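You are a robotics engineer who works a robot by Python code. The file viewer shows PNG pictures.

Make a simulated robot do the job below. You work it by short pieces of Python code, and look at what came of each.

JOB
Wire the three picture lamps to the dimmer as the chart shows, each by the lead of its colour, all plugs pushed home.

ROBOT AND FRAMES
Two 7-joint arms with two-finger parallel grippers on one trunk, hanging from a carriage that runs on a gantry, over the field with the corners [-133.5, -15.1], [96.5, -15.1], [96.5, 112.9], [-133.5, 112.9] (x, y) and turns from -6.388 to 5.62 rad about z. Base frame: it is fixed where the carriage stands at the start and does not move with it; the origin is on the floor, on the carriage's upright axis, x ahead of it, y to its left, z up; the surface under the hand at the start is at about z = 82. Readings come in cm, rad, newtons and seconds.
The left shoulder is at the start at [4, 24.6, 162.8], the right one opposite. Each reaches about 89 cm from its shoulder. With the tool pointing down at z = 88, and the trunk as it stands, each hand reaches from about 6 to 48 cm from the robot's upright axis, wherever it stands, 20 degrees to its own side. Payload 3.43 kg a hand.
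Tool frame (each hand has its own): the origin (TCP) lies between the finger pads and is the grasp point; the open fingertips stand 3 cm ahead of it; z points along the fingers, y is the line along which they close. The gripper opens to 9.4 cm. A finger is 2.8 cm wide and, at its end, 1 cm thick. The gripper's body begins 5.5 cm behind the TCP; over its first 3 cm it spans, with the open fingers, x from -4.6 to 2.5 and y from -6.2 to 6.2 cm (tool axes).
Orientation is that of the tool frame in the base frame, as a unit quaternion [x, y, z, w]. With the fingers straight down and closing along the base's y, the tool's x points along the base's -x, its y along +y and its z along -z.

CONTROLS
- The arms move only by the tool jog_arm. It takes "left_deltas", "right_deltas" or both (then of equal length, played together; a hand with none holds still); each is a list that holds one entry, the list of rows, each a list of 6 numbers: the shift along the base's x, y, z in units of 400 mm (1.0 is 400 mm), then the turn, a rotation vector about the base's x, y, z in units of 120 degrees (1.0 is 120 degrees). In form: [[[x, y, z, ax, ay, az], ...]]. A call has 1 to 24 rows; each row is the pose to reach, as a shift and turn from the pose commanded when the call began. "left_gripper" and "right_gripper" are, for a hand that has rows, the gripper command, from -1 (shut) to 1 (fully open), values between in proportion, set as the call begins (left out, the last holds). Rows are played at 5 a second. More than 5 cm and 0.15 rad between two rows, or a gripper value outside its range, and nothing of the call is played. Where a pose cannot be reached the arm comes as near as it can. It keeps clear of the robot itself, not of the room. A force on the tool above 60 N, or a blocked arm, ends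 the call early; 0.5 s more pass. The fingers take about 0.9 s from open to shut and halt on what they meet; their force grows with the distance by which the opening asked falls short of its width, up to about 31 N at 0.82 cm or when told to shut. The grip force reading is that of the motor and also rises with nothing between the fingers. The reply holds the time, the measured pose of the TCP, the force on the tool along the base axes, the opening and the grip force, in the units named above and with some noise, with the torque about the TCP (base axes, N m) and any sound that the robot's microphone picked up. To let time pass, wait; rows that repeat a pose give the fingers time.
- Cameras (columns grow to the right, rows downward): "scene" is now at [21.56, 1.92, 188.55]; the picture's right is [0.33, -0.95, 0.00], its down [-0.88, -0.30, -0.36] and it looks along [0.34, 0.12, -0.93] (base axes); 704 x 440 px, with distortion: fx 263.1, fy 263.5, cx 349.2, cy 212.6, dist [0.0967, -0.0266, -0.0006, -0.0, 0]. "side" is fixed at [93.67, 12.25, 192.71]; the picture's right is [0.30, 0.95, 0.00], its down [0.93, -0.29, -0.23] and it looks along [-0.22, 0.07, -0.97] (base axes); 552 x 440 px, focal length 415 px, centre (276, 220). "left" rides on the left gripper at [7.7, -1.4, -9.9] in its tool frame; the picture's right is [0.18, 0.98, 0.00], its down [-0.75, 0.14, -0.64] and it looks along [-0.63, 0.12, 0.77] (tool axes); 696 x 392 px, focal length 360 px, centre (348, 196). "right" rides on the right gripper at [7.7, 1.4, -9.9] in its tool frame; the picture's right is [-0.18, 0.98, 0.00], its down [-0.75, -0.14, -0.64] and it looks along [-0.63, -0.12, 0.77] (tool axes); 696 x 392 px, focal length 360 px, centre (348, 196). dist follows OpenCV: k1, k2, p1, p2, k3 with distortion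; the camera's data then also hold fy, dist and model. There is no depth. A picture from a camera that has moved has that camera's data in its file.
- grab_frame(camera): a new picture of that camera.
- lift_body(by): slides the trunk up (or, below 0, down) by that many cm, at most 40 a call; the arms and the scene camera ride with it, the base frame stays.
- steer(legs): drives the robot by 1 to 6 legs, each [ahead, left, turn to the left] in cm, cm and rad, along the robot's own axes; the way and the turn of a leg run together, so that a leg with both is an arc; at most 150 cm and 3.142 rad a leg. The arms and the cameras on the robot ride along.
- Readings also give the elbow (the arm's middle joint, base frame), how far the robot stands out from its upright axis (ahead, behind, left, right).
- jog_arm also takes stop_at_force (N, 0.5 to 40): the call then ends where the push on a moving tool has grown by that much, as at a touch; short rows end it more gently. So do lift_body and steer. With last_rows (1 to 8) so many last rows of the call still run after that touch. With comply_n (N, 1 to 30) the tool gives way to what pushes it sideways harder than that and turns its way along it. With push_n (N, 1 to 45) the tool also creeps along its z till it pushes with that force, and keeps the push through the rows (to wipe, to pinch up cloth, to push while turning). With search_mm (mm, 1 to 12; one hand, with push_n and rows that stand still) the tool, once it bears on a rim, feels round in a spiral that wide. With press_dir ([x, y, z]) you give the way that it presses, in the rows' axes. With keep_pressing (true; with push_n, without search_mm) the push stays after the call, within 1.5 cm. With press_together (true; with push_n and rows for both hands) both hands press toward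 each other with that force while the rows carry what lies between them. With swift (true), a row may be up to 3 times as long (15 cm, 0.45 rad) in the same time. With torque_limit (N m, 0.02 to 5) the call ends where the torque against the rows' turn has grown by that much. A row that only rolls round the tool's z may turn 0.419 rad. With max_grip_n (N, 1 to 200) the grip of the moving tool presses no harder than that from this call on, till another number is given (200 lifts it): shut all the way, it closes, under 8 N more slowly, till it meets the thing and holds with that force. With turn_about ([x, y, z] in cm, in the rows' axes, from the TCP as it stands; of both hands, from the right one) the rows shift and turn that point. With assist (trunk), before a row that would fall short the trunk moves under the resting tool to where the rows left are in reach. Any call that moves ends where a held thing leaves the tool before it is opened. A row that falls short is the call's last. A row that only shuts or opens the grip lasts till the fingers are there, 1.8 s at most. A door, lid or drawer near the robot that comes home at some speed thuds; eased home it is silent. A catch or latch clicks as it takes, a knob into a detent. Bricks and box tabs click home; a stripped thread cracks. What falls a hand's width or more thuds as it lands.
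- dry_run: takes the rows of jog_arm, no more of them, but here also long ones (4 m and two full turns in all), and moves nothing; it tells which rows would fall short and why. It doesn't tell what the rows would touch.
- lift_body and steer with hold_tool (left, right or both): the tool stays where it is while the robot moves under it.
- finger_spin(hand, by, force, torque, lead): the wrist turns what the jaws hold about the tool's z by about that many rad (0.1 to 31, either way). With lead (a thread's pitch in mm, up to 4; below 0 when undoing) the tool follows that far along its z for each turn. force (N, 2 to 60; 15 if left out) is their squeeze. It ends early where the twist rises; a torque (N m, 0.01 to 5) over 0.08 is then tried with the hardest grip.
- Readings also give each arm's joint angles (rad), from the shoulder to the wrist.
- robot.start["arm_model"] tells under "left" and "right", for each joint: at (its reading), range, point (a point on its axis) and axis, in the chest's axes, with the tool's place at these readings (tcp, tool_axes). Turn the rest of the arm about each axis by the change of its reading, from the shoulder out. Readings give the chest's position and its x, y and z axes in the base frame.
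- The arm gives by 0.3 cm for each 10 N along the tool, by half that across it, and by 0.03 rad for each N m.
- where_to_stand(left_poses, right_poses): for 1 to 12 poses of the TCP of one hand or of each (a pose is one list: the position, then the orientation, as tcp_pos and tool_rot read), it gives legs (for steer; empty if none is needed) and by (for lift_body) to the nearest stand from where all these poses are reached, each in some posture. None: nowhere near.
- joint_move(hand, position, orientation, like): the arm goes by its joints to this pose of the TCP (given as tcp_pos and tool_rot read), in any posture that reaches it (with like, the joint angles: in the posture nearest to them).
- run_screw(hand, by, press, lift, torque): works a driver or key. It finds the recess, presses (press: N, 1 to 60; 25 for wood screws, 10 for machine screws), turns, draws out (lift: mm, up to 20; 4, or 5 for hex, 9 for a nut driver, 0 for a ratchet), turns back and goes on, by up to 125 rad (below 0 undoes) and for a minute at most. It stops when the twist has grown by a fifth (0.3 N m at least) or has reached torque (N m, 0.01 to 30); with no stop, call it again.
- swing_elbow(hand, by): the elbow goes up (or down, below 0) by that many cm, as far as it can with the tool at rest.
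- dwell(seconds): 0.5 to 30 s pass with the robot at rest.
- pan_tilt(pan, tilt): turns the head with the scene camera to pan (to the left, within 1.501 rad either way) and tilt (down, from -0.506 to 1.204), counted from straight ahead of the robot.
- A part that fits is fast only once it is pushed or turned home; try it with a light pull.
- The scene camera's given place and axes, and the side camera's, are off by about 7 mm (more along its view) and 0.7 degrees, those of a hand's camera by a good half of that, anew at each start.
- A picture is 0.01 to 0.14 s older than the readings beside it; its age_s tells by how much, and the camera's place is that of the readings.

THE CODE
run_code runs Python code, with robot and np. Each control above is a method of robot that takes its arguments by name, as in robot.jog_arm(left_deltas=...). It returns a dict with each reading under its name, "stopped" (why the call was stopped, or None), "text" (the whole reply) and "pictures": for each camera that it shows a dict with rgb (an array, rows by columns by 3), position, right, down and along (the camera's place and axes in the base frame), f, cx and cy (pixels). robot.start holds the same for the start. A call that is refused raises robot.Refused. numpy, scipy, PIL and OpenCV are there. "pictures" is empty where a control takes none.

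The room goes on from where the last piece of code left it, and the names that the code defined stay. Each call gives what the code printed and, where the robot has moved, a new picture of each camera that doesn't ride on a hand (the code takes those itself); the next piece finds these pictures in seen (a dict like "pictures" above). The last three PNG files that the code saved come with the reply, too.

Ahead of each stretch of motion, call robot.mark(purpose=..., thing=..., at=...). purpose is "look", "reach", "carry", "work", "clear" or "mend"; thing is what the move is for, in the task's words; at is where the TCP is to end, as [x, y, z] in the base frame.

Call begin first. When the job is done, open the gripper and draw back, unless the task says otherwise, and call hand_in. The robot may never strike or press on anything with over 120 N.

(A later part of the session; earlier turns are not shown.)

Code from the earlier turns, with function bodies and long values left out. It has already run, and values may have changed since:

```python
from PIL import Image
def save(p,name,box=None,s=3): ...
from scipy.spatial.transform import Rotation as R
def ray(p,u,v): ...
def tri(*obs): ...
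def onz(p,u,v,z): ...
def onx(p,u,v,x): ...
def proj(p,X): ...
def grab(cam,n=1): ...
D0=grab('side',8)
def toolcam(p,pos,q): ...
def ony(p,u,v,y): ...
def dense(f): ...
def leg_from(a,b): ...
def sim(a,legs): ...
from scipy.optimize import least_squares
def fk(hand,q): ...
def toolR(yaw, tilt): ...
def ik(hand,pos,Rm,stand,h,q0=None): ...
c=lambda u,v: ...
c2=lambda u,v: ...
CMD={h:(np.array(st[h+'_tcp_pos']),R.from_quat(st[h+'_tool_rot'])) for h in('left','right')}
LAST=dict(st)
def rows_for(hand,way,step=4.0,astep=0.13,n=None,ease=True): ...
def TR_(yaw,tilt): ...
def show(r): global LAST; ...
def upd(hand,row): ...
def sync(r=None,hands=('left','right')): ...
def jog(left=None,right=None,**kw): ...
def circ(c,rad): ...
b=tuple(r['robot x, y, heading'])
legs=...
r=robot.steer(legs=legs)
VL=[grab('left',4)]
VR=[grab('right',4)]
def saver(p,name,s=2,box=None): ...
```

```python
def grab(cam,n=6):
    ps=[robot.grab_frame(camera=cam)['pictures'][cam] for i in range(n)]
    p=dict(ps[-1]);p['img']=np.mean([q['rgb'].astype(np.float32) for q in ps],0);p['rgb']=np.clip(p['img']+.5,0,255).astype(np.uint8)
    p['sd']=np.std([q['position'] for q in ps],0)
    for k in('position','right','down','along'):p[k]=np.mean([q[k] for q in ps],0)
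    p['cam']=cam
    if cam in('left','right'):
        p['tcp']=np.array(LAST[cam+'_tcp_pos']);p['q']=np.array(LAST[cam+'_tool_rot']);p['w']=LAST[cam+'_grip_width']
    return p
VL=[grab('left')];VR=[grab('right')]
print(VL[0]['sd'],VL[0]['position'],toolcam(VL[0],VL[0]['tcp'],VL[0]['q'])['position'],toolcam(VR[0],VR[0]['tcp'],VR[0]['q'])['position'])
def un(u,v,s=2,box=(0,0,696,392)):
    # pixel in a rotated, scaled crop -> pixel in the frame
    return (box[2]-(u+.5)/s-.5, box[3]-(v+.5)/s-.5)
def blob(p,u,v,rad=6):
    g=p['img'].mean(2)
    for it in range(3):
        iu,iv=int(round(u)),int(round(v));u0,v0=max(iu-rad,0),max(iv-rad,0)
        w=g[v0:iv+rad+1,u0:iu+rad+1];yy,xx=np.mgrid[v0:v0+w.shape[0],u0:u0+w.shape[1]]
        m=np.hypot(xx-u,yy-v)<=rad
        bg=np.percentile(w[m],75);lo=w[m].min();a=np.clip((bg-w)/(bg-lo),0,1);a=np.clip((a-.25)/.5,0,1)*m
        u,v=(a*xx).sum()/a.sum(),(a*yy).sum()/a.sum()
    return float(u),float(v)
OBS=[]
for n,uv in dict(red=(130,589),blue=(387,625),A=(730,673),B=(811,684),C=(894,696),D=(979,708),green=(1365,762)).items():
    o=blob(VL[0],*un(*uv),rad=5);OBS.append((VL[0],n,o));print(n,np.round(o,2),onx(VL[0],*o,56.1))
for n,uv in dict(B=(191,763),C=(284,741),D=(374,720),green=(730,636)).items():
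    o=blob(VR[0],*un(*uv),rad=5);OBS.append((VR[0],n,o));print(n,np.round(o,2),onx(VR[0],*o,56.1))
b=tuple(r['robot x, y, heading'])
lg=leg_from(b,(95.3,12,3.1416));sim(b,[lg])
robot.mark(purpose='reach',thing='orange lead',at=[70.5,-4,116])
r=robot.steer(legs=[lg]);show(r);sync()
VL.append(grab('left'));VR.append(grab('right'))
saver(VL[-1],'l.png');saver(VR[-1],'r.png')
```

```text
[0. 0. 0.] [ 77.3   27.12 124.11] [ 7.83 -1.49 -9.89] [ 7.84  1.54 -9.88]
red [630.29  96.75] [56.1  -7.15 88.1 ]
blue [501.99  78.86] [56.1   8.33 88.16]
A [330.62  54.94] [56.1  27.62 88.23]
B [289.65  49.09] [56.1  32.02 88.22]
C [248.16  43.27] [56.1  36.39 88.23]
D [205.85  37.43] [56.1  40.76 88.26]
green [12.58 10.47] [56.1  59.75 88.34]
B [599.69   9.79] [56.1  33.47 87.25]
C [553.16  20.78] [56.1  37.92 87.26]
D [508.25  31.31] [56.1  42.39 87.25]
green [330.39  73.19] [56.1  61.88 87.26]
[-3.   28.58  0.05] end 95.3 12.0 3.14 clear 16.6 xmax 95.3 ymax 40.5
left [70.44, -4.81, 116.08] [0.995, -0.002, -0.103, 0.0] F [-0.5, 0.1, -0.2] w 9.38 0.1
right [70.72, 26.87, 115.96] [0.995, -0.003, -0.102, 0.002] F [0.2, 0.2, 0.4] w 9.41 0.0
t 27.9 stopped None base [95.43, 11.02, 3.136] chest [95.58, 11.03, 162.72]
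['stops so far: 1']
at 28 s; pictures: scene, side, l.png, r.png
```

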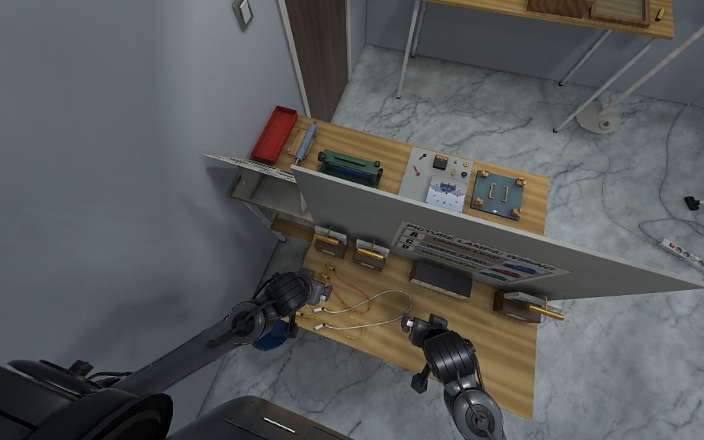

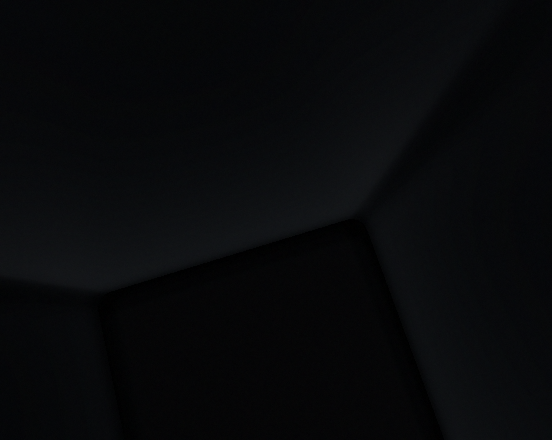

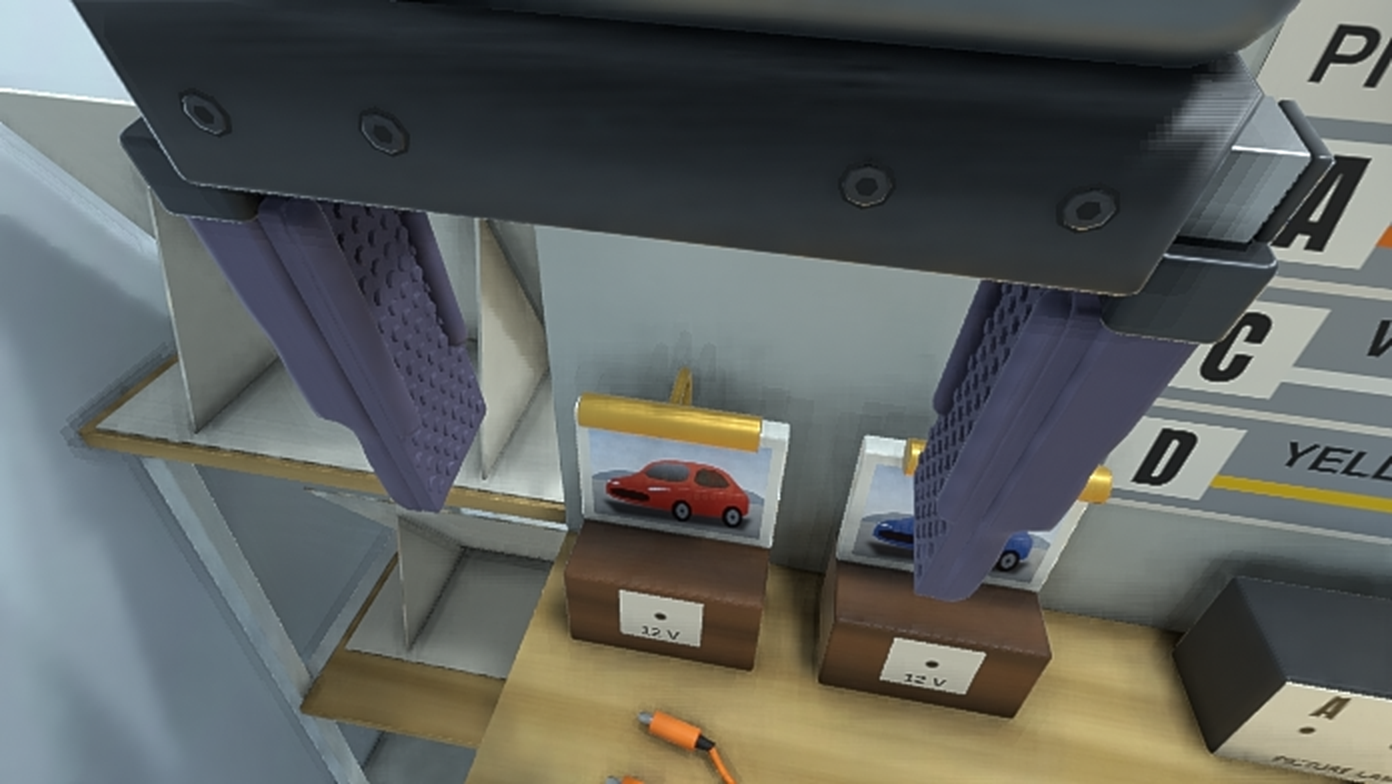

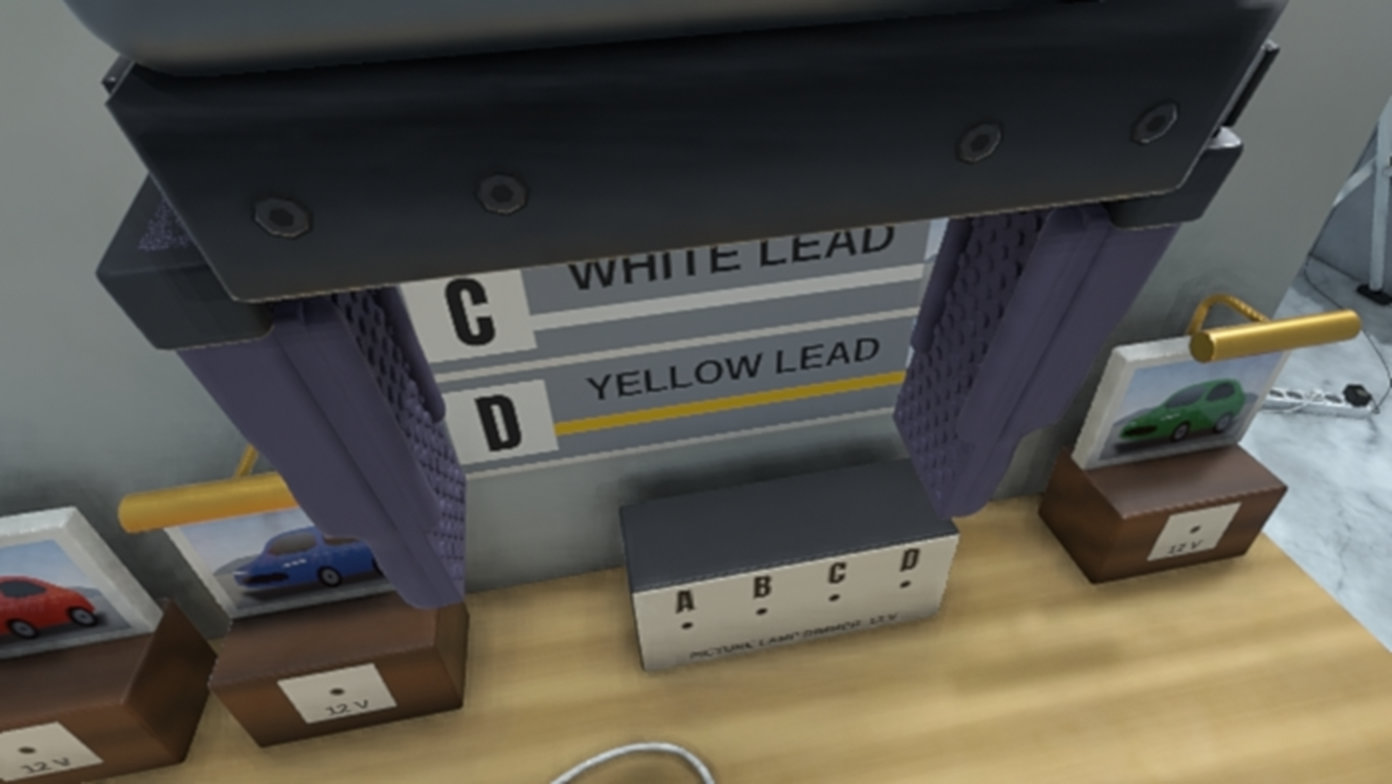

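```python
for n,uv in dict(red=(660,616),blue=(932,664),A=(1307,730)).items():
    o=blob(VL[1],*un(*uv),rad=5);OBS.append((VL[1],n,o))
for n,uv in dict(red=(27,749),blue=(337,691),A=(687,625),B=(762,611),C=(834,597),D=(905,584),green=(1194,530)).items():
    o=blob(VR[1],*un(*uv),rad=5);OBS.append((VR[1],n,o))
for cam in('left','right'):
    for n in['red','blue','A','B','C','D','green']:
        ob=[(p,*o) for p,m,o in OBS if m==n and p['cam']==cam]
        if len(ob)>1: print(cam,n,tri(*ob))
from PIL import ImageDraw
def crop(p,cu,cv,hw=30,hh=None,s=8,marks=(),gain=1.0,grid=10):
    hh=hh or hw;u0,v0=int(round(cu))-hw,int(round(cv))-hh
    im=Image.fromarray(np.clip(p['img']*gain,0,255).astype(np.uint8)).crop((u0,v0,u0+2*hw,v0+2*hh)).resize((2*hw*s,2*hh*s),Image.BICUBIC)
    d=ImageDraw.Draw(im)
    for u in range((u0//grid+1)*grid,u0+2*hw,grid): x=(u-u0+.5)*s;d.line([x,0,x,8],fill=(255,255,0));d.text((x+2,8),str(u),fill=(255,255,0))
    for v in range((v0//grid+1)*grid,v0+2*hh,grid): y=(v-v0+.5)*s;d.line([0,y,8,y],fill=(255,255,0));d.text((10,y-4),str(v),fill=(255,255,0))
    for m in marks:
        x,y=(m[0]-u0+.5)*s,(m[1]-v0+.5)*s;col=m[2] if len(m)>2 else (255,0,0);d.line([x-5,y,x+5,y],fill=col);d.line([x,y-5,x,y+5],fill=col)
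    return im
def sheet(ims,name,cols=2):
    w=max(i.width for i in ims);h=max(i.height for i in ims);rows=-(-len(ims)//cols)
    S_=Image.new('RGB',(w*cols,h*rows))
    for k,i in enumerate(ims):S_.paste(i,((k%cols)*w,(k//cols)*h))
    S_.save(name)
cs=[(sx*1.3,sy*4.69,3) for sx in(1,-1) for sy in(1,-1)]
for p,nm in((VL[1],'l.png'),(VR[1],'r.png')):
    t_=toolcam(p,p['tcp'],p['q']);mk=[proj(t_,c_) for c_ in cs];print(np.round(mk,1))
    sheet([crop(p,*(mk[0]+mk[2])/2,35,55,9,mk,1.4),crop(p,*(mk[1]+mk[3])/2,35,55,9,mk,1.4)],nm)
```

```text
left red (array([55.29, -8.48, 86.69]), [0.01, 0.01])
left blue (array([55.15,  7.5 , 86.57]), [0.01, 0.01])
left A (array([54.98, 27.64, 86.41]), [0.04, 0.04])
right B (array([55.32, 32.75, 86.1 ]), [0.06, 0.06])
right C (array([55.34, 37.36, 86.14]), [0.05, 0.05])
right D (array([55.36, 41.97, 86.15]), [0.05, 0.05])
right green (array([55.45, 62.05, 86.27]), [0.03, 0.03])
[[466.5 136.9]
 [234.4  97. ]
 [444.1 185.5]
 [235.2 153.4]]
[[463.1  93. ]
 [229.2 133.1]
 [462.1 150.3]
 [251.7 182.4]]
at 28 s; pictures: l.png, r.png
```

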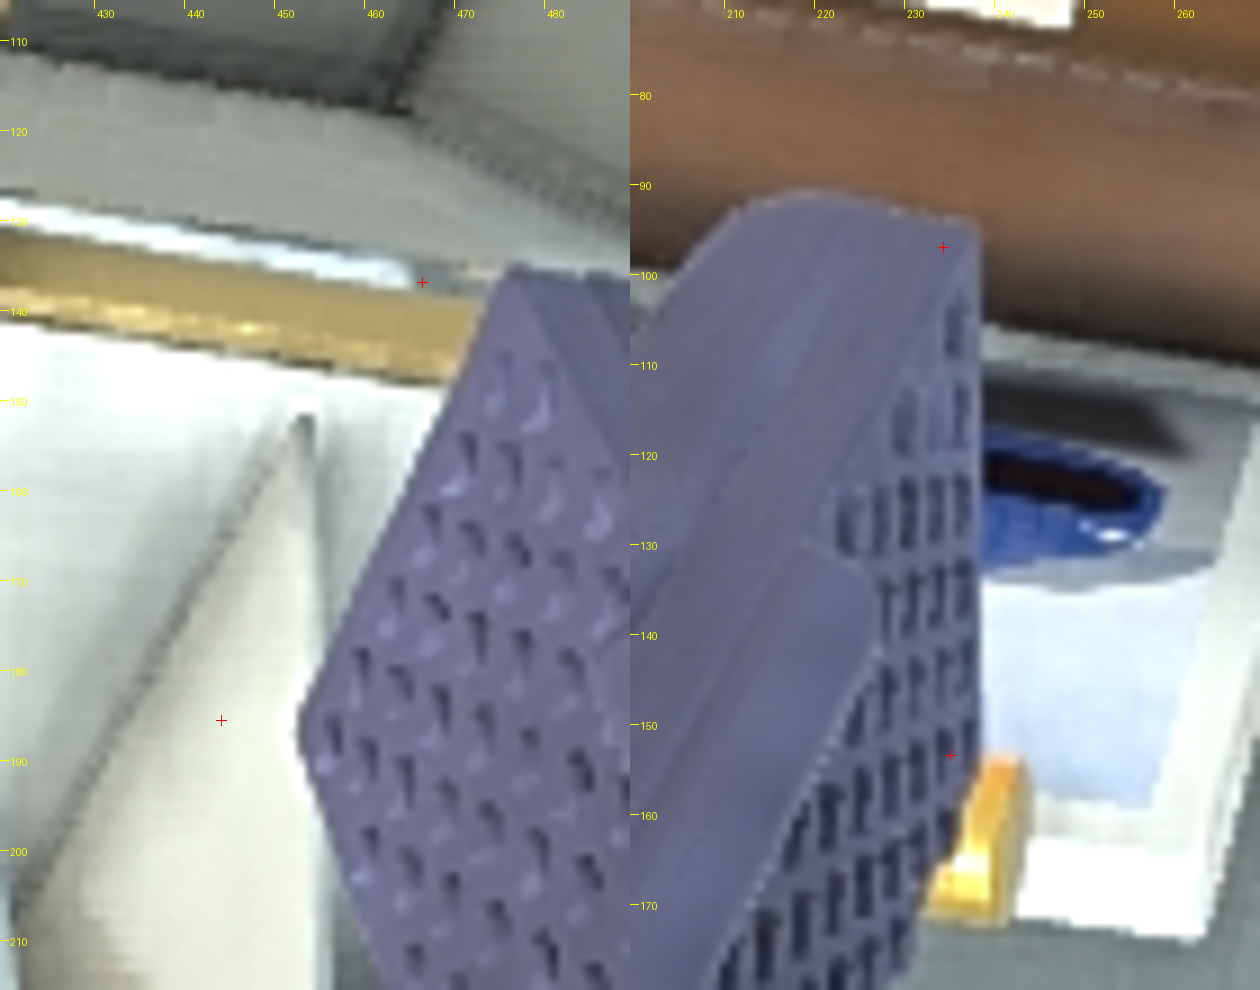

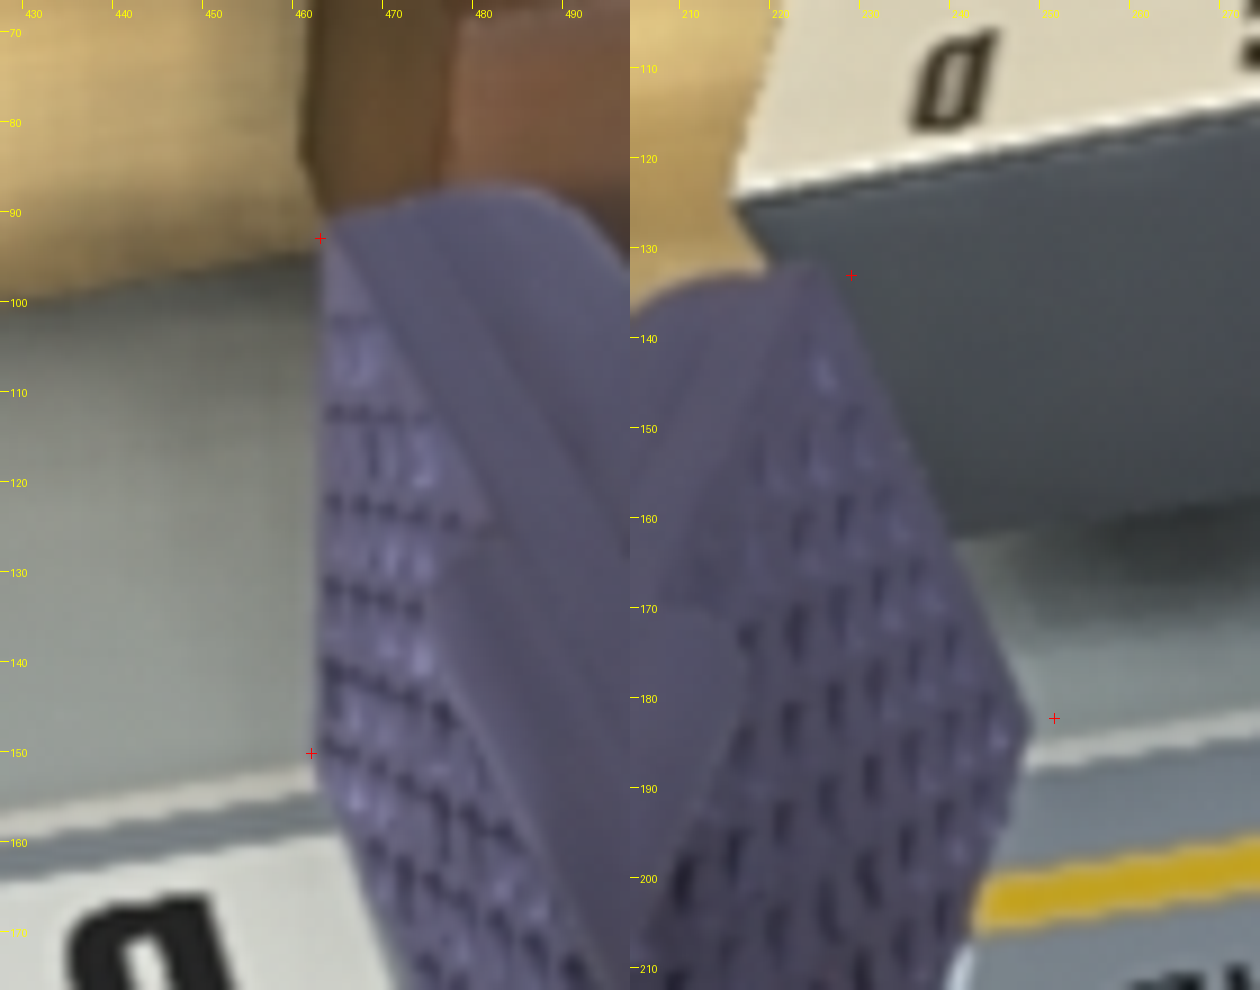

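```python
for p in VL+VR:
    t_=toolcam(p,p['tcp'],p['q']);print(p['cam'],t_['position'].round(3),[np.array2string(t_[k],precision=4) for k in('right','down','along')])
def camR(p):
    U,_,Vt=np.linalg.svd(np.array([p['right'],p['down'],p['along']]).T);return U@Vt
def nomR(sg):
    al=np.array([-0.6302,0.1179*sg,0.7674]);ri=np.array([0.1838*sg,0.983,0]);return camR(dict(right=ri,down=np.cross(al,ri),along=al))
NOM={'left':(np.array([7.74,-1.44,-9.87]),nomR(1)),'right':(np.array([7.74,1.44,-9.87]),nomR(-1))}
def toolpose(p):
    c,Rc=NOM[p['cam']];Rt=camR(p)@Rc.T;return p['position']-Rt@c,Rt
FC={'left':[((1,1),(476.3,134.8),9.38),((-1,1),(452.3,186.8),9.38),((1,-1),(238.3,94.3),9.38),((-1,-1),(238.7,154.5),9.38)],
    'right':[((1,1),(463.3,91.0),9.41),((-1,1),(462.3,153.5),9.41),((1,-1),(225.3,131.3),9.41),((-1,-1),(249.3,183.2),9.41)]}
SC={'left':[blob(VL[1],*un(*uv),rad=7) for uv in[(204,113),(383,133),(866,186),(1089,210)]],'right':[blob(VR[1],*un(*uv),rad=7) for uv in[(282,217),(502,193),(979,143),(1155,122)]]}
print(SC)
F_,CX,CY=360.1,347.5,195.5
def pj(c,Rc,X):
    d=Rc.T@(X-c);return np.array([CX+F_*d[0]/d[2],CY+F_*d[1]/d[2]])
MOUNT=dict(NOM);PTS={}
def BA(verbose=True,extra=None):
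    global MOUNT,GEO
    views=[];names=[]
    for p,n,o in OBS:
        if not any(p is v for v in views):views.append(p)
        if n not in names:names.append(n)
    names=[n for n in names if sum(m==n for _,m,_ in OBS)>1]
    tp=[toolpose(v) for v in views]
    X0=[tri(*[(p,*o) for p,m,o in OBS if m==n])[0] for n in names]
    ob=[([i for i,v in enumerate(views) if v is p][0],names.index(n),np.array(o)) for p,n,o in OBS if n in names]
    x0=np.r_[np.zeros(12),1.38,3.0,0,2.5,-6.3,4.4,2.3,np.ravel(X0),np.zeros(6*len(views))];k=19+3*len(names)
    def mounts(x): return {h:(NOM[h][0]+x[6*i:6*i+3],R.from_rotvec(x[6*i+3:6*i+6]).as_matrix()@NOM[h][1]) for i,h in enumerate(('left','right'))}
    def res(x,parts=False):
        M=mounts(x);a,tz,dy,sx,sz,y1,y2=x[12:19];X=x[19:k].reshape(-1,3);V=x[k:].reshape(-1,6)
        pr=np.r_[x[0:3]/.25,x[3:6]/.005,x[6:9]/.25,x[9:12]/.005,(a-1.38)/.05,(tz-3)/.08,dy/.1,(V[:,:3]/.04).ravel(),(V[:,3:]/.0012).ravel()]
        f=[(pj(*M[h],np.array([s[0]*a,s[1]*(w/2+dy),tz]))-uv)/.7 for h in FC for s,uv,w in FC[h]]
        s_=[(pj(*M[h],np.array([sx,yy,sz]))-uv)/1.5 for h in SC for yy,uv in zip((y1,y2,-y2,-y1),SC[h])]
        W=[]
        for i,v in enumerate(views):
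            t0,R0_=tp[i];Rt=R.from_rotvec(V[i,3:]).as_matrix()@R0_;c,Rc=M[v['cam']];W.append((t0+V[i,:3]+Rt@c,Rt@Rc))
        o_=[(pj(*W[i],X[j])-uv)/.35 for i,j,uv in ob]
        e=extra(dict(zip(names,X))) if extra else []
        if parts:return f,s_,o_,W
        return np.r_[pr,np.ravel(f),np.ravel(s_),np.ravel(o_),e]
    s=least_squares(res,x0,x_scale='jac');x=s.x;MOUNT=mounts(x);GEO=x[12:19]
    cov=np.linalg.inv(s.jac.T@s.jac);sd=np.sqrt(np.diag(cov))
    f,s_,o_,W=res(x,True)
    for v,w in zip(views,W):v['W']=w
    for j,n in enumerate(names):PTS[n]=x[19+3*j:22+3*j]
    if verbose:
        print('cost',round(2*s.cost,1),'mountL',x[:3],np.degrees(x[3:6]),'mountR',x[6:9],np.degrees(x[9:12]),'geo',GEO)
        print('rms px finger %.2f screws %.2f pts %.2f max %.2f'%(.7*np.std(f),1.5*np.std(s_),.35*np.std(o_),.35*np.abs(o_).max()))
        for j,n in enumerate(names):print(n,PTS[n],sd[19+3*j:22+3*j])
BA()
```

```text
left [ 7.83 -1.49 -9.89] ['[ 0.1832  0.9831 -0.0002]', '[-0.7533  0.1402 -0.6425]', '[-0.6317  0.1178  0.7662]']
left [ 7.94 -1.54 -9.94] ['[0.1862 0.9825 0.0003]', '[-0.7525  0.1427 -0.6429]', '[-0.6317  0.1195  0.7659]']
right [ 7.83  1.54 -9.88] ['[-0.1845  0.9829  0.0001]', '[-0.7537 -0.1413 -0.6418]', '[-0.6307 -0.1185  0.7669]']
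right [ 7.79  1.52 -9.93] ['[-0.1858  0.9826  0.0026]', '[-0.7521 -0.1404 -0.644 ]', '[-0.6323 -0.1215  0.7651]']
{'left': [(592.9932578827405, 334.58863766679184), (504.1103816610323, 324.4015876142854), (262.1547871623721, 298.1171219906759), (151.22105955600588, 286.08104087920265)], 'right': [(554.7633573861592, 282.7425632384105), (444.5290698539048, 294.57975336824677), (205.40983221233088, 320.2114865239372), (118.70452425609123, 331.05241886169534)]}
cost 21.3 mountL [-0.08 -0.23  0.09] [0.26 0.3  0.22] mountR [0.02 0.05 0.05] [ 0.   -0.23 -0.05] geo [ 1.37  2.99  0.02  2.34 -6.25  3.92  2.16]
rms px finger 0.54 screws 0.46 pts 0.08 max 0.18
red [55.23 -8.09 86.4 ] [0.18 0.1  0.19]
blue [55.23  7.92 86.41] [0.17 0.07 0.18]
A [55.21 28.03 86.39] [0.17 0.07 0.2 ]
B [55.13 32.66 86.22] [0.17 0.06 0.19]
C [55.15 37.27 86.24] [0.17 0.07 0.18]
D [55.16 41.88 86.26] [0.16 0.07 0.18]
green [55.21 61.95 86.35] [0.17 0.1  0.2 ]
at 28 s; pictures: none, as the robot has not moved
```

```python
u,v=un(120,725);u2,v2=un(680,735)
sheet([crop(VL[0],u,v+4,45,32,9,gain=1.1),crop(VL[1],u2,v2+6,45,32,9,gain=1.1)],'a.png',1)
sheet([crop(VL[0],*un(250,638),20,20,12),crop(VL[1],*un(752,668),20,20,12),crop(VL[0],*un(497,674),20,20,12),crop(VL[1],*un(1014,715),20,20,12),crop(VL[0],*un(105,397),20,20,12),crop(VL[1],*un(757,434),20,20,12)],'b.png',2)
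```

```text
at 28 s; pictures: a.png, b.png
```

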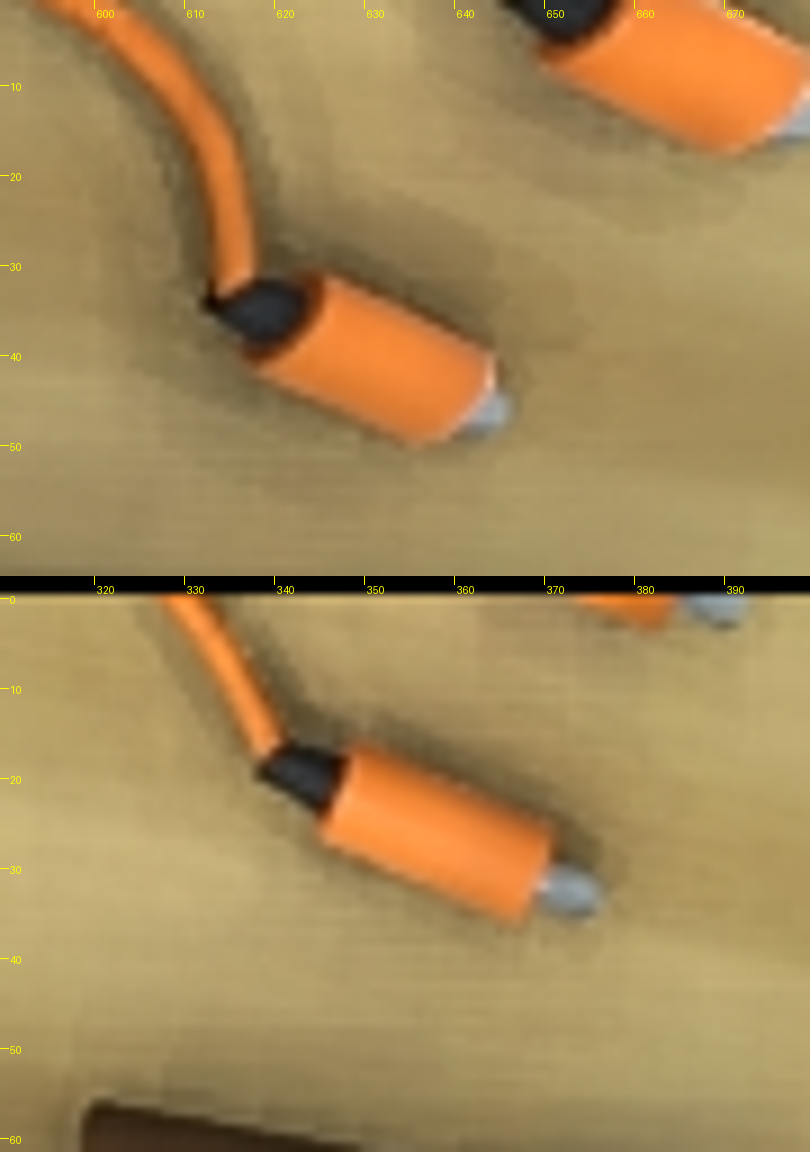

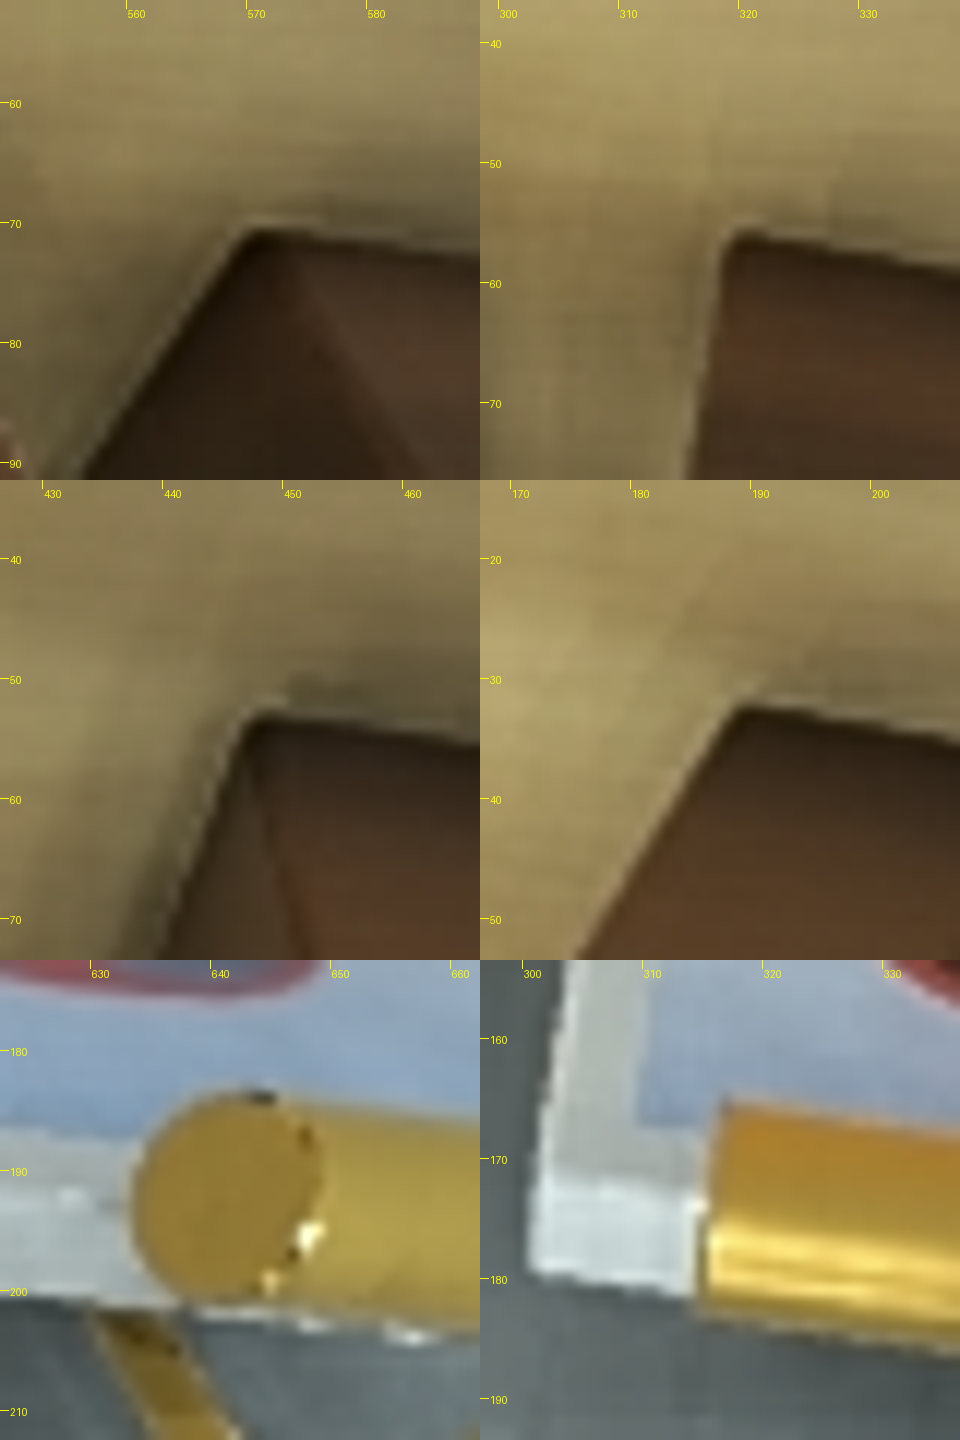

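```python
def cal(p):
    if 'W' in p: c,Rc=p['W']
    else:
        t0,Rt=toolpose(p);c0,R0_=MOUNT[p['cam']];c,Rc=t0+Rt@c0,Rt@R0_
    return dict(position=c,right=Rc[:,0],down=Rc[:,1],along=Rc[:,2],f=F_,cx=CX,cy=CY)
a,b=cal(VL[0]),cal(VL[1])
print('red corner',tri((a,570.3,70.3),(b,318.8,55.5)))
print('blue corner',tri((a,447.2,52.4),(b,189,32)))
print('tube end',tri((a,641.3,192),(b,315.7,173.8)))
fr=tri((a,639.7,44.8),(b,369,30.8));re=tri((a,621.3,35.8),(b,347,21.3));print('body front',fr,'rear',re)
print('tip',tri((a,644.8,47),(b,376.3,33.6)),'relief end',tri((a,613,32.8),(b,338.7,17.8)))
print('len',np.linalg.norm(fr[0]-re[0]),'dia',12/360*np.dot(fr[0]-b['position'],b['along']))
for n,uv in dict(o1=((172.2,221.1),(182.5,220.6)),o2=((172,235.3),(183,234.7))).items(): print(n,[onz(D0,u-.5,v-.5,83) for u,v in uv])
print(onz(a,649+3,4,83),onz(b,384,-2.5,83),onz(b,392,1,83))
for p in VL+VR: print(p['cam'],toolpose(p)[0],p['tcp'])
```

```text
red corner (array([55.18, -2.09, 82.13]), [0.01, 0.01])
blue corner (array([55.06, 13.85, 81.92]), [0.03, 0.03])
tube end (array([ 53.69,  -3.62, 100.59]), [0.0, 0.0])
body front (array([59.73, -7.54, 82.66]), [0.03, 0.03]) rear (array([60.33, -4.82, 82.57]), [0.01, 0.01])
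tip (array([59.48, -8.48, 82.47]), [0.02, 0.02]) relief end (array([60.43, -3.82, 82.36]), [0.0, 0.0])
len 2.7869510434912286 dia 1.4053610557211844
o1 [array([60.85, -7.03, 83.  ]), array([61.56, -4.33, 83.  ])]
o2 [array([64.64, -8.05, 83.  ]), array([65.38, -5.19, 83.  ])]
[64.12 -5.2  83.  ] [63.82 -8.28 83.  ] [63.63 -9.22 83.  ]
left [ 67.63  26.17 116.05] [ 67.55  26.13 116.03]
left [ 70.63  -4.74 116.13] [ 70.44  -4.81 116.08]
right [ 69.3   57.74 115.83] [ 69.22  57.84 115.83]
right [ 70.76  26.83 116.04] [ 70.72  26.87 115.96]
at 28 s; pictures: none, as the robot has not moved
```

```python
robot.mark(purpose='reach',thing='orange lead',at=[70.7,26.9,100])
r=robot.lift_body(by=-16);show(r);sync()
VL.append(grab('left'));VR.append(grab('right'))
saver(VL[-1],'l.png');saver(VR[-1],'r.png')
```

```text
left [70.5, -4.72, 100.01] [0.995, -0.002, -0.103, 0.001] F [-0.2, -0.2, 0.1] w 9.38 0.0
right [70.86, 26.84, 99.93] [0.995, -0.003, -0.102, 0.002] F [0.2, -0.1, -0.2] w 9.41 0.0
t 30.4 stopped None base [95.43, 10.98, 3.136] chest [95.54, 10.96, 147.0]
['stops so far: 1']
at 30 s; pictures: scene, side, l.png, r.png
```

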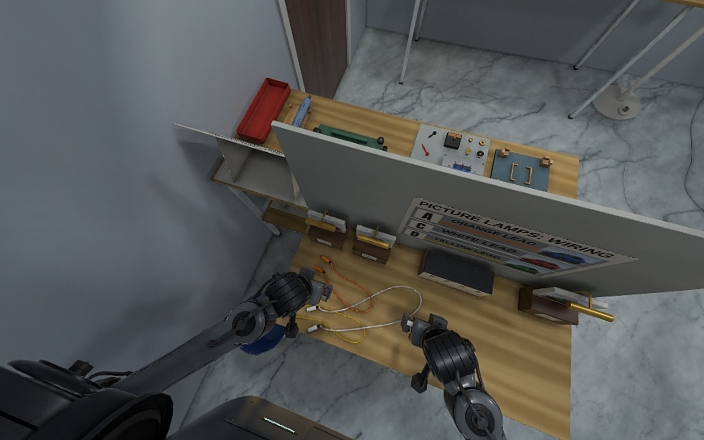

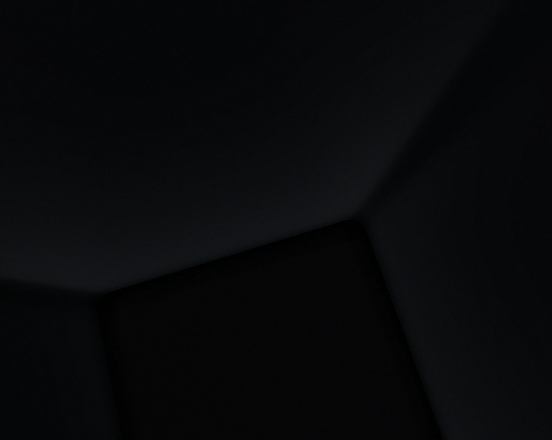

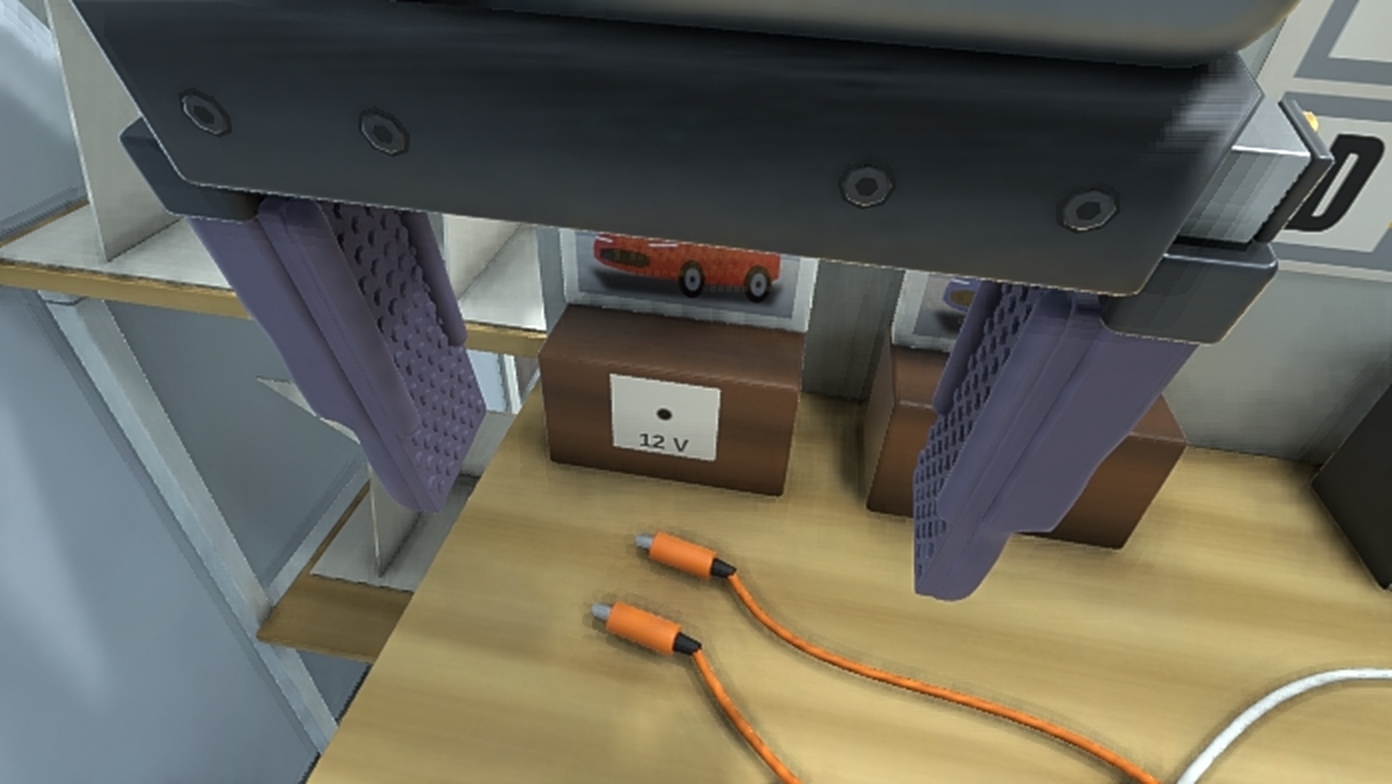

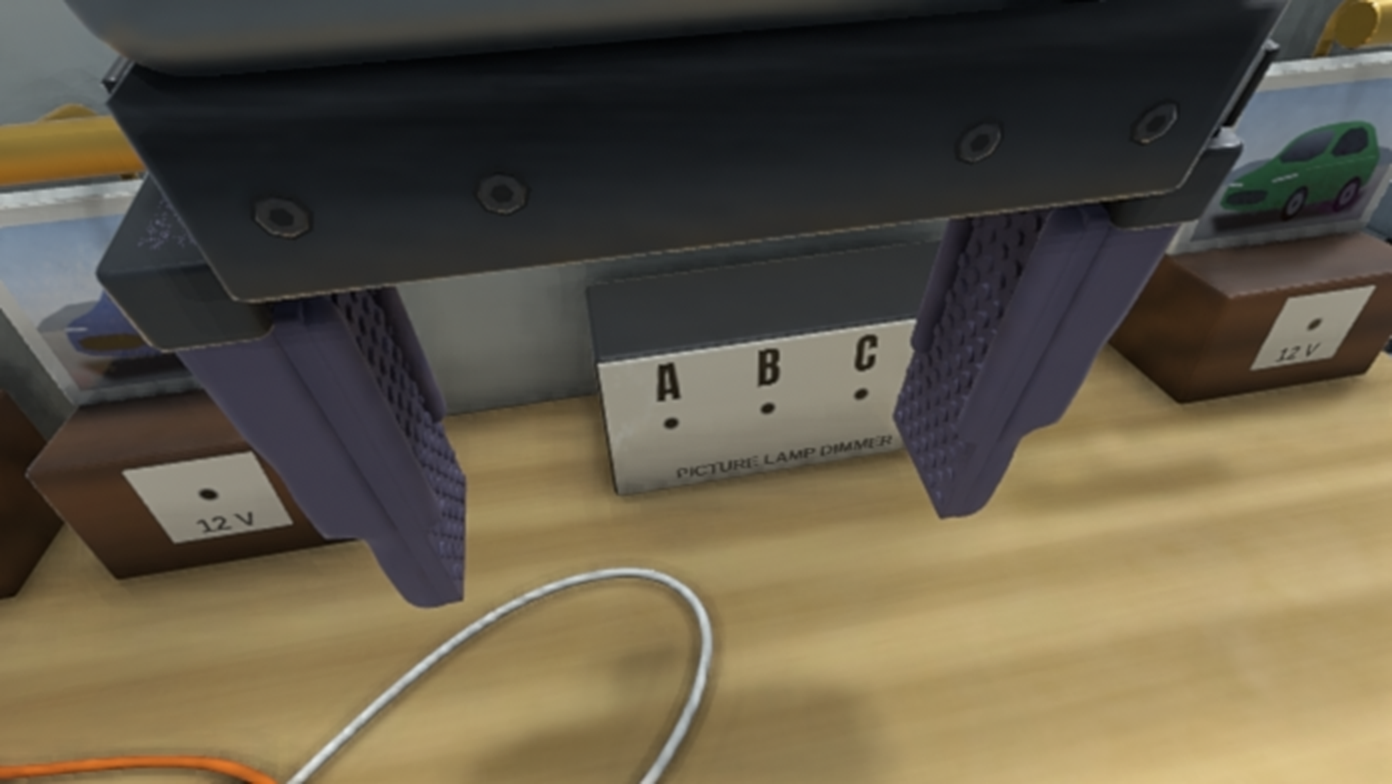

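```python
def addobs(p,names,rad=7):
    for n in names:
        g=proj(cal(p),PTS[n]);o=blob(p,*g,rad=rad);OBS.append((p,n,o));print(n,'pred',g,'seen',np.round(o,2))
addobs(VL[2],['red']);addobs(VR[2],['blue','A','B','C','green'])
BA()
from scipy.spatial import ConvexHull
from scipy.ndimage import map_coordinates,gaussian_filter
BL,BR,PL,PR=2.8,0.68,0.95,0.275
def projs(c,X):
    d=X-c['position'];z=d@c['along'];return np.c_[c['cx']+c['f']*(d@c['right'])/z,c['cy']+c['f']*(d@c['down'])/z]
def ring(C,d,r,n=40):
    e1=np.cross(d,[0,0,1.]) if abs(d[2])<.9 else np.cross(d,[0,1.,0]);e1/=np.linalg.norm(e1);e2=np.cross(d,e1);a=np.linspace(0,2*np.pi,n,endpoint=False)
    return C+r*(np.outer(np.cos(a),e1)+np.outer(np.sin(a),e2))
def dirv(yaw,pitch=0):return np.array([np.cos(yaw)*np.cos(pitch),np.sin(yaw)*np.cos(pitch),np.sin(pitch)])
def overlay(p,plugs,cu=None,cv=None,hw=60,hh=40,s=8,gain=1.1,marks=(),c=None):
    c=c or cal(p)
    if cu is None:cu,cv=np.mean([proj(c,C) for C,d in plugs],0)
    im=crop(p,cu,cv,hw,hh,s,marks,gain);dr=ImageDraw.Draw(im);u0,v0=int(round(cu))-hw,int(round(cv))-hh
    for C,d in plugs:
        for a0,a1,r0,r1,col in((-BL/2,BL/2,BR,BR,(0,255,255)),(BL/2,BL/2+PL,PR,PR,(255,0,255)),(-BL/2-1,-BL/2,.3,.48,(0,255,0))):
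            uv=projs(c,np.vstack([ring(C+a0*d,d,r0),ring(C+a1*d,d,r1)]));h=uv[ConvexHull(uv).vertices]
            q=[((a-u0+.5)*s,(b-v0+.5)*s) for a,b in h];dr.line(q+q[:1],fill=col)
        q=[((a-u0+.5)*s,(b-v0+.5)*s) for a,b in projs(c,ring(C-BL/2*d,d,BR))];dr.line(q+q[:1],fill=(0,255,255))
    return im
def colmap(p,col):
    I=p['img'];s=I.sum(2)+1
    if col=='orange':return np.clip(((I[...,0]-I[...,1])/s-.10)/.12,0,1)
    if col=='yellow':return np.clip(((I[...,1]-I[...,2])/s-.17)/.12,0,1)
    if col=='white':return np.clip((I[...,2]/s-.25)/.06,0,1)*np.clip((s-250)/100,0,1)
def fitplug(ps,col,C,yaw,z=None,dims=False):
    from scipy.optimize import minimize
    ms=[(cal(p),gaussian_filter(colmap(p,col),.6)) for p in ps]
    def cost(x):
        zz=z if z is not None else x[3];L_,R_=(x[-2],x[-1]) if dims else (BL,BR)
        Cc=np.array([x[0],x[1],zz]);d=dirv(x[2]);tot=0
        for c,m in ms:
            uv=projs(c,np.vstack([ring(Cc-L_/2*d,d,R_),ring(Cc+L_/2*d,d,R_)]));h=uv[ConvexHull(uv).vertices]
            e=np.roll(h,-1,0)-h;ln=np.linalg.norm(e,axis=1);cum=np.r_[0,np.cumsum(ln)];t=np.linspace(0,cum[-1],160,endpoint=False);i=np.searchsorted(cum,t,'right')-1
            q=h[i]+e[i]*((t-cum[i])/ln[i])[:,None];n=np.c_[e[i,1],-e[i,0]]/ln[i,None]
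            for k in(.8,1.6,3):
                f=lambda q:map_coordinates(m,[q[:,1],q[:,0]],order=1,mode='nearest')
                tot-=np.mean(f(q-k*n)-f(q+k*n))
        return tot/3/len(ms)
    x0=np.r_[C[0],C[1],yaw,([] if z is not None else [C[2]]),([BL,BR] if dims else [])]
    s=minimize(cost,x0,method='Nelder-Mead',options=dict(initial_simplex=np.vstack([x0,x0+np.diag(np.r_[.15,.15,.06,[.08]*(len(x0)-3)])]),xatol=1e-3,fatol=1e-5,maxiter=1500))
    print('fit',np.array2string(s.x,precision=3),round(s.fun,2));return np.array([s.x[0],s.x[1],z if z is not None else s.x[3]]),s.x[2]
o1=fitplug(VL[:3],'orange',(60.03,-6.2,82.65),-1.79,dims=True)
o1=fitplug(VL[2:3],'orange',o1[0],o1[1],z=o1[0][2]);o2=fitplug(VL[2:3],'orange',(64.1,-6.8,82.65),-1.79,z=o1[0][2])
overlay(VL[2],[(o1[0],dirv(o1[1])),(o2[0],dirv(o2[1]))],hw=50,hh=40,s=12).save('a.png')
print(tri((cal(VL[0]),570.3,70.3),(cal(VL[1]),318.8,55.5)),tri((cal(VL[0]),447.2,52.4),(cal(VL[1]),189,32)))
```

```text
red pred [363.23 184.19] seen [363.28 184.23]
blue pred [589.96 144.23] seen [591.24 144.2 ]
A pred [358.15 180.09] seen [359.86 179.78]
B pred [309.8  186.69] seen [311.57 187.2 ]
C pred [263.17 194.03] seen [264.93 194.38]
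green pred [ 36.14 229.61] seen [ 38.21 229.28]
cost 29.0 mountL [-0.1  -0.24  0.15] [0.19 0.21 0.19] mountR [0.   0.04 0.1 ] [-0.03 -0.3  -0.05] geo [ 1.37  2.97 -0.    2.34 -6.21  3.91  2.15]
rms px finger 0.57 screws 0.49 pts 0.10 max 0.21
red [55.15 -8.15 86.4 ] [0.16 0.06 0.15]
blue [55.12  7.85 86.36] [0.14 0.06 0.15]
A [55.08 27.97 86.29] [0.15 0.05 0.15]
B [55.04 32.59 86.21] [0.14 0.05 0.15]
C [55.04 37.2  86.21] [0.14 0.06 0.15]
D [55.06 41.82 86.22] [0.14 0.06 0.16]
green [55.08 61.93 86.24] [0.15 0.08 0.16]
fit [59.945 -6.234 -1.799 82.553  2.672  0.621] -0.75
fit [59.939 -6.245 -1.786] -0.75
fit [63.802 -7.114 -1.789] -0.69
(array([55.08, -2.17, 82.11]), [0.01, 0.01]) (array([54.94, 13.77, 81.86]), [0.03, 0.03])
at 30 s; pictures: a.png
```

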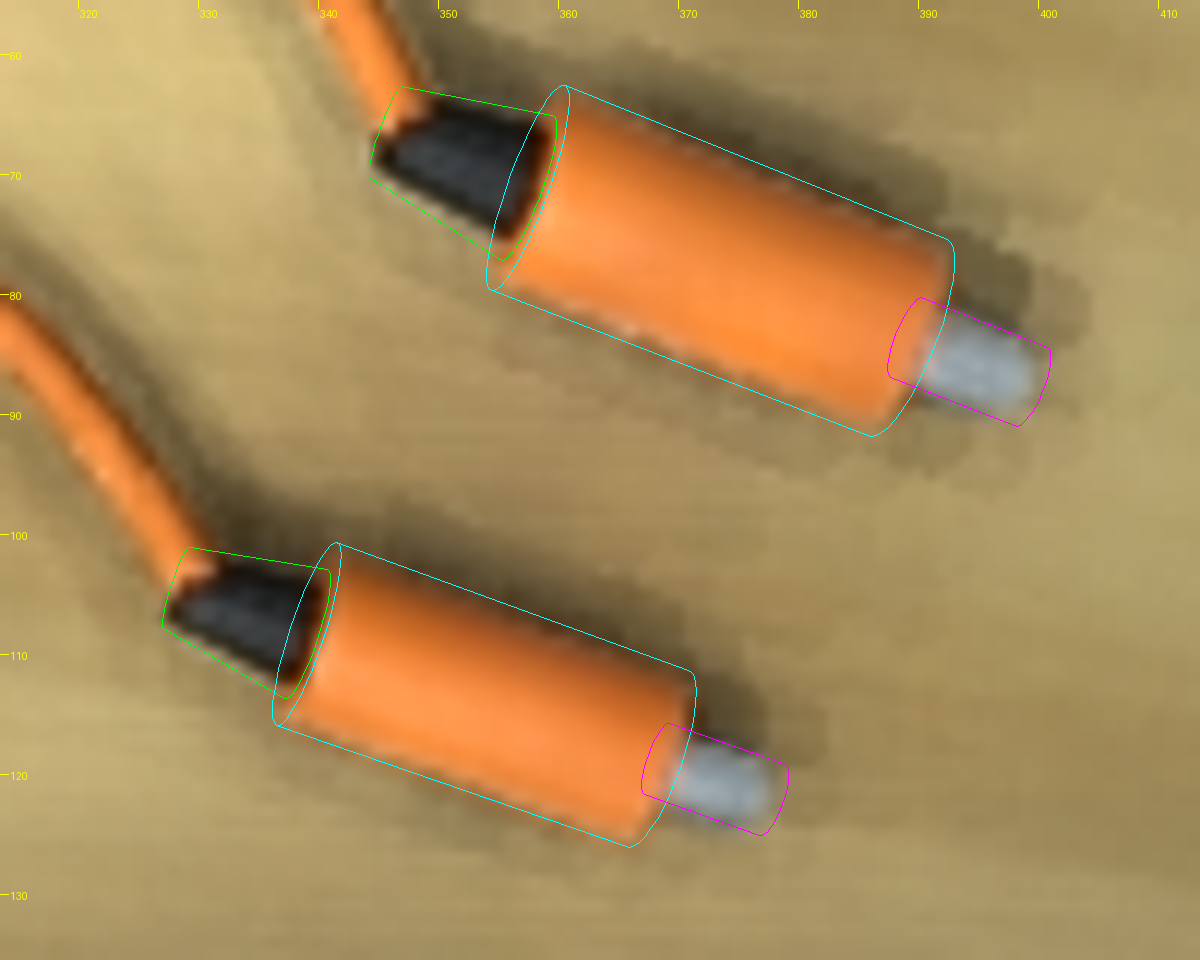

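```python
BL,BR,PL=2.7,0.65,0.9
TILT=15
def grasp_pose(C,yaw,tilt=TILT,back=0.28):
    Rm=toolR(yaw,np.radians(tilt));tipc=np.array(C)-back*dirv(yaw)+[0,0,-0.65+0.15+1.38*np.sin(np.radians(tilt))]
    return tipc-3*Rm[:,2],R.from_matrix(Rm)
def gcmd(w): return float(w/9.4*2-1)
gp,gr=grasp_pose(*o1);print(gp)
pre=gp+[0.8,0.5,4.0]
rr=rows_for('right',[((66,7,96),TR_(-2.3,14)),(pre,gr)],step=3.6,astep=0.11)
lr=rows_for('left',[((71,-25,100),TR_(np.pi,12))],n=7);lr=lr+[lr[-1]]*(len(rr)-len(lr))
print(len(rr));d=robot.dry_run(left_deltas=[lr],right_deltas=[rr]);print(d['text'])
if 'every row' in d['text']:
    robot.mark(purpose='reach',thing='orange lead, plug for dimmer A',at=gp.tolist())
    r=jog(lr,rr,right_gripper=gcmd(3.0));print(r['left_elbow'],r['right_elbow'],r['right_joint angles'])
    VR.append(grab('right'));p=VR[-1];print(toolpose(p)[0],CMD['right'][0])
    saver(p,'r.png');overlay(p,[(o1[0],dirv(o1[1])),(o2[0],dirv(o2[1]))],hw=110,hh=70,s=6).save('a.png')
```

```text
[60.17 -5.21 85.31]
14
every row is in reach
left [71.09, -25.08, 99.75] [0.995, -0.002, -0.104, -0.001] F [0.2, 0.8, -0.1] w 9.38 0.0
right [61.02, -4.64, 89.29] [0.772, 0.622, -0.102, 0.081] F [0.2, 0.0, 0.1] w 3.01 0.0
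t 34.6 stopped None base [95.43, 10.98, 3.136] chest [95.44, 11.14, 146.78]
["left joints allow a turn about the tool's z of: [0.0, -4.538]", "right joints allow a turn about the tool's z of: [0.0, -4.887]", 'stops so far: 1']
[102.78, -7.72, 114.99] [82.4, 28.3, 114.65] [0.22, -0.147, -0.85, 1.206, -0.517, -1.182, 0.009]
[61.04 -4.54 89.42] [60.97 -4.71 89.31]
at 35 s; pictures: scene, side, r.png, a.png
```

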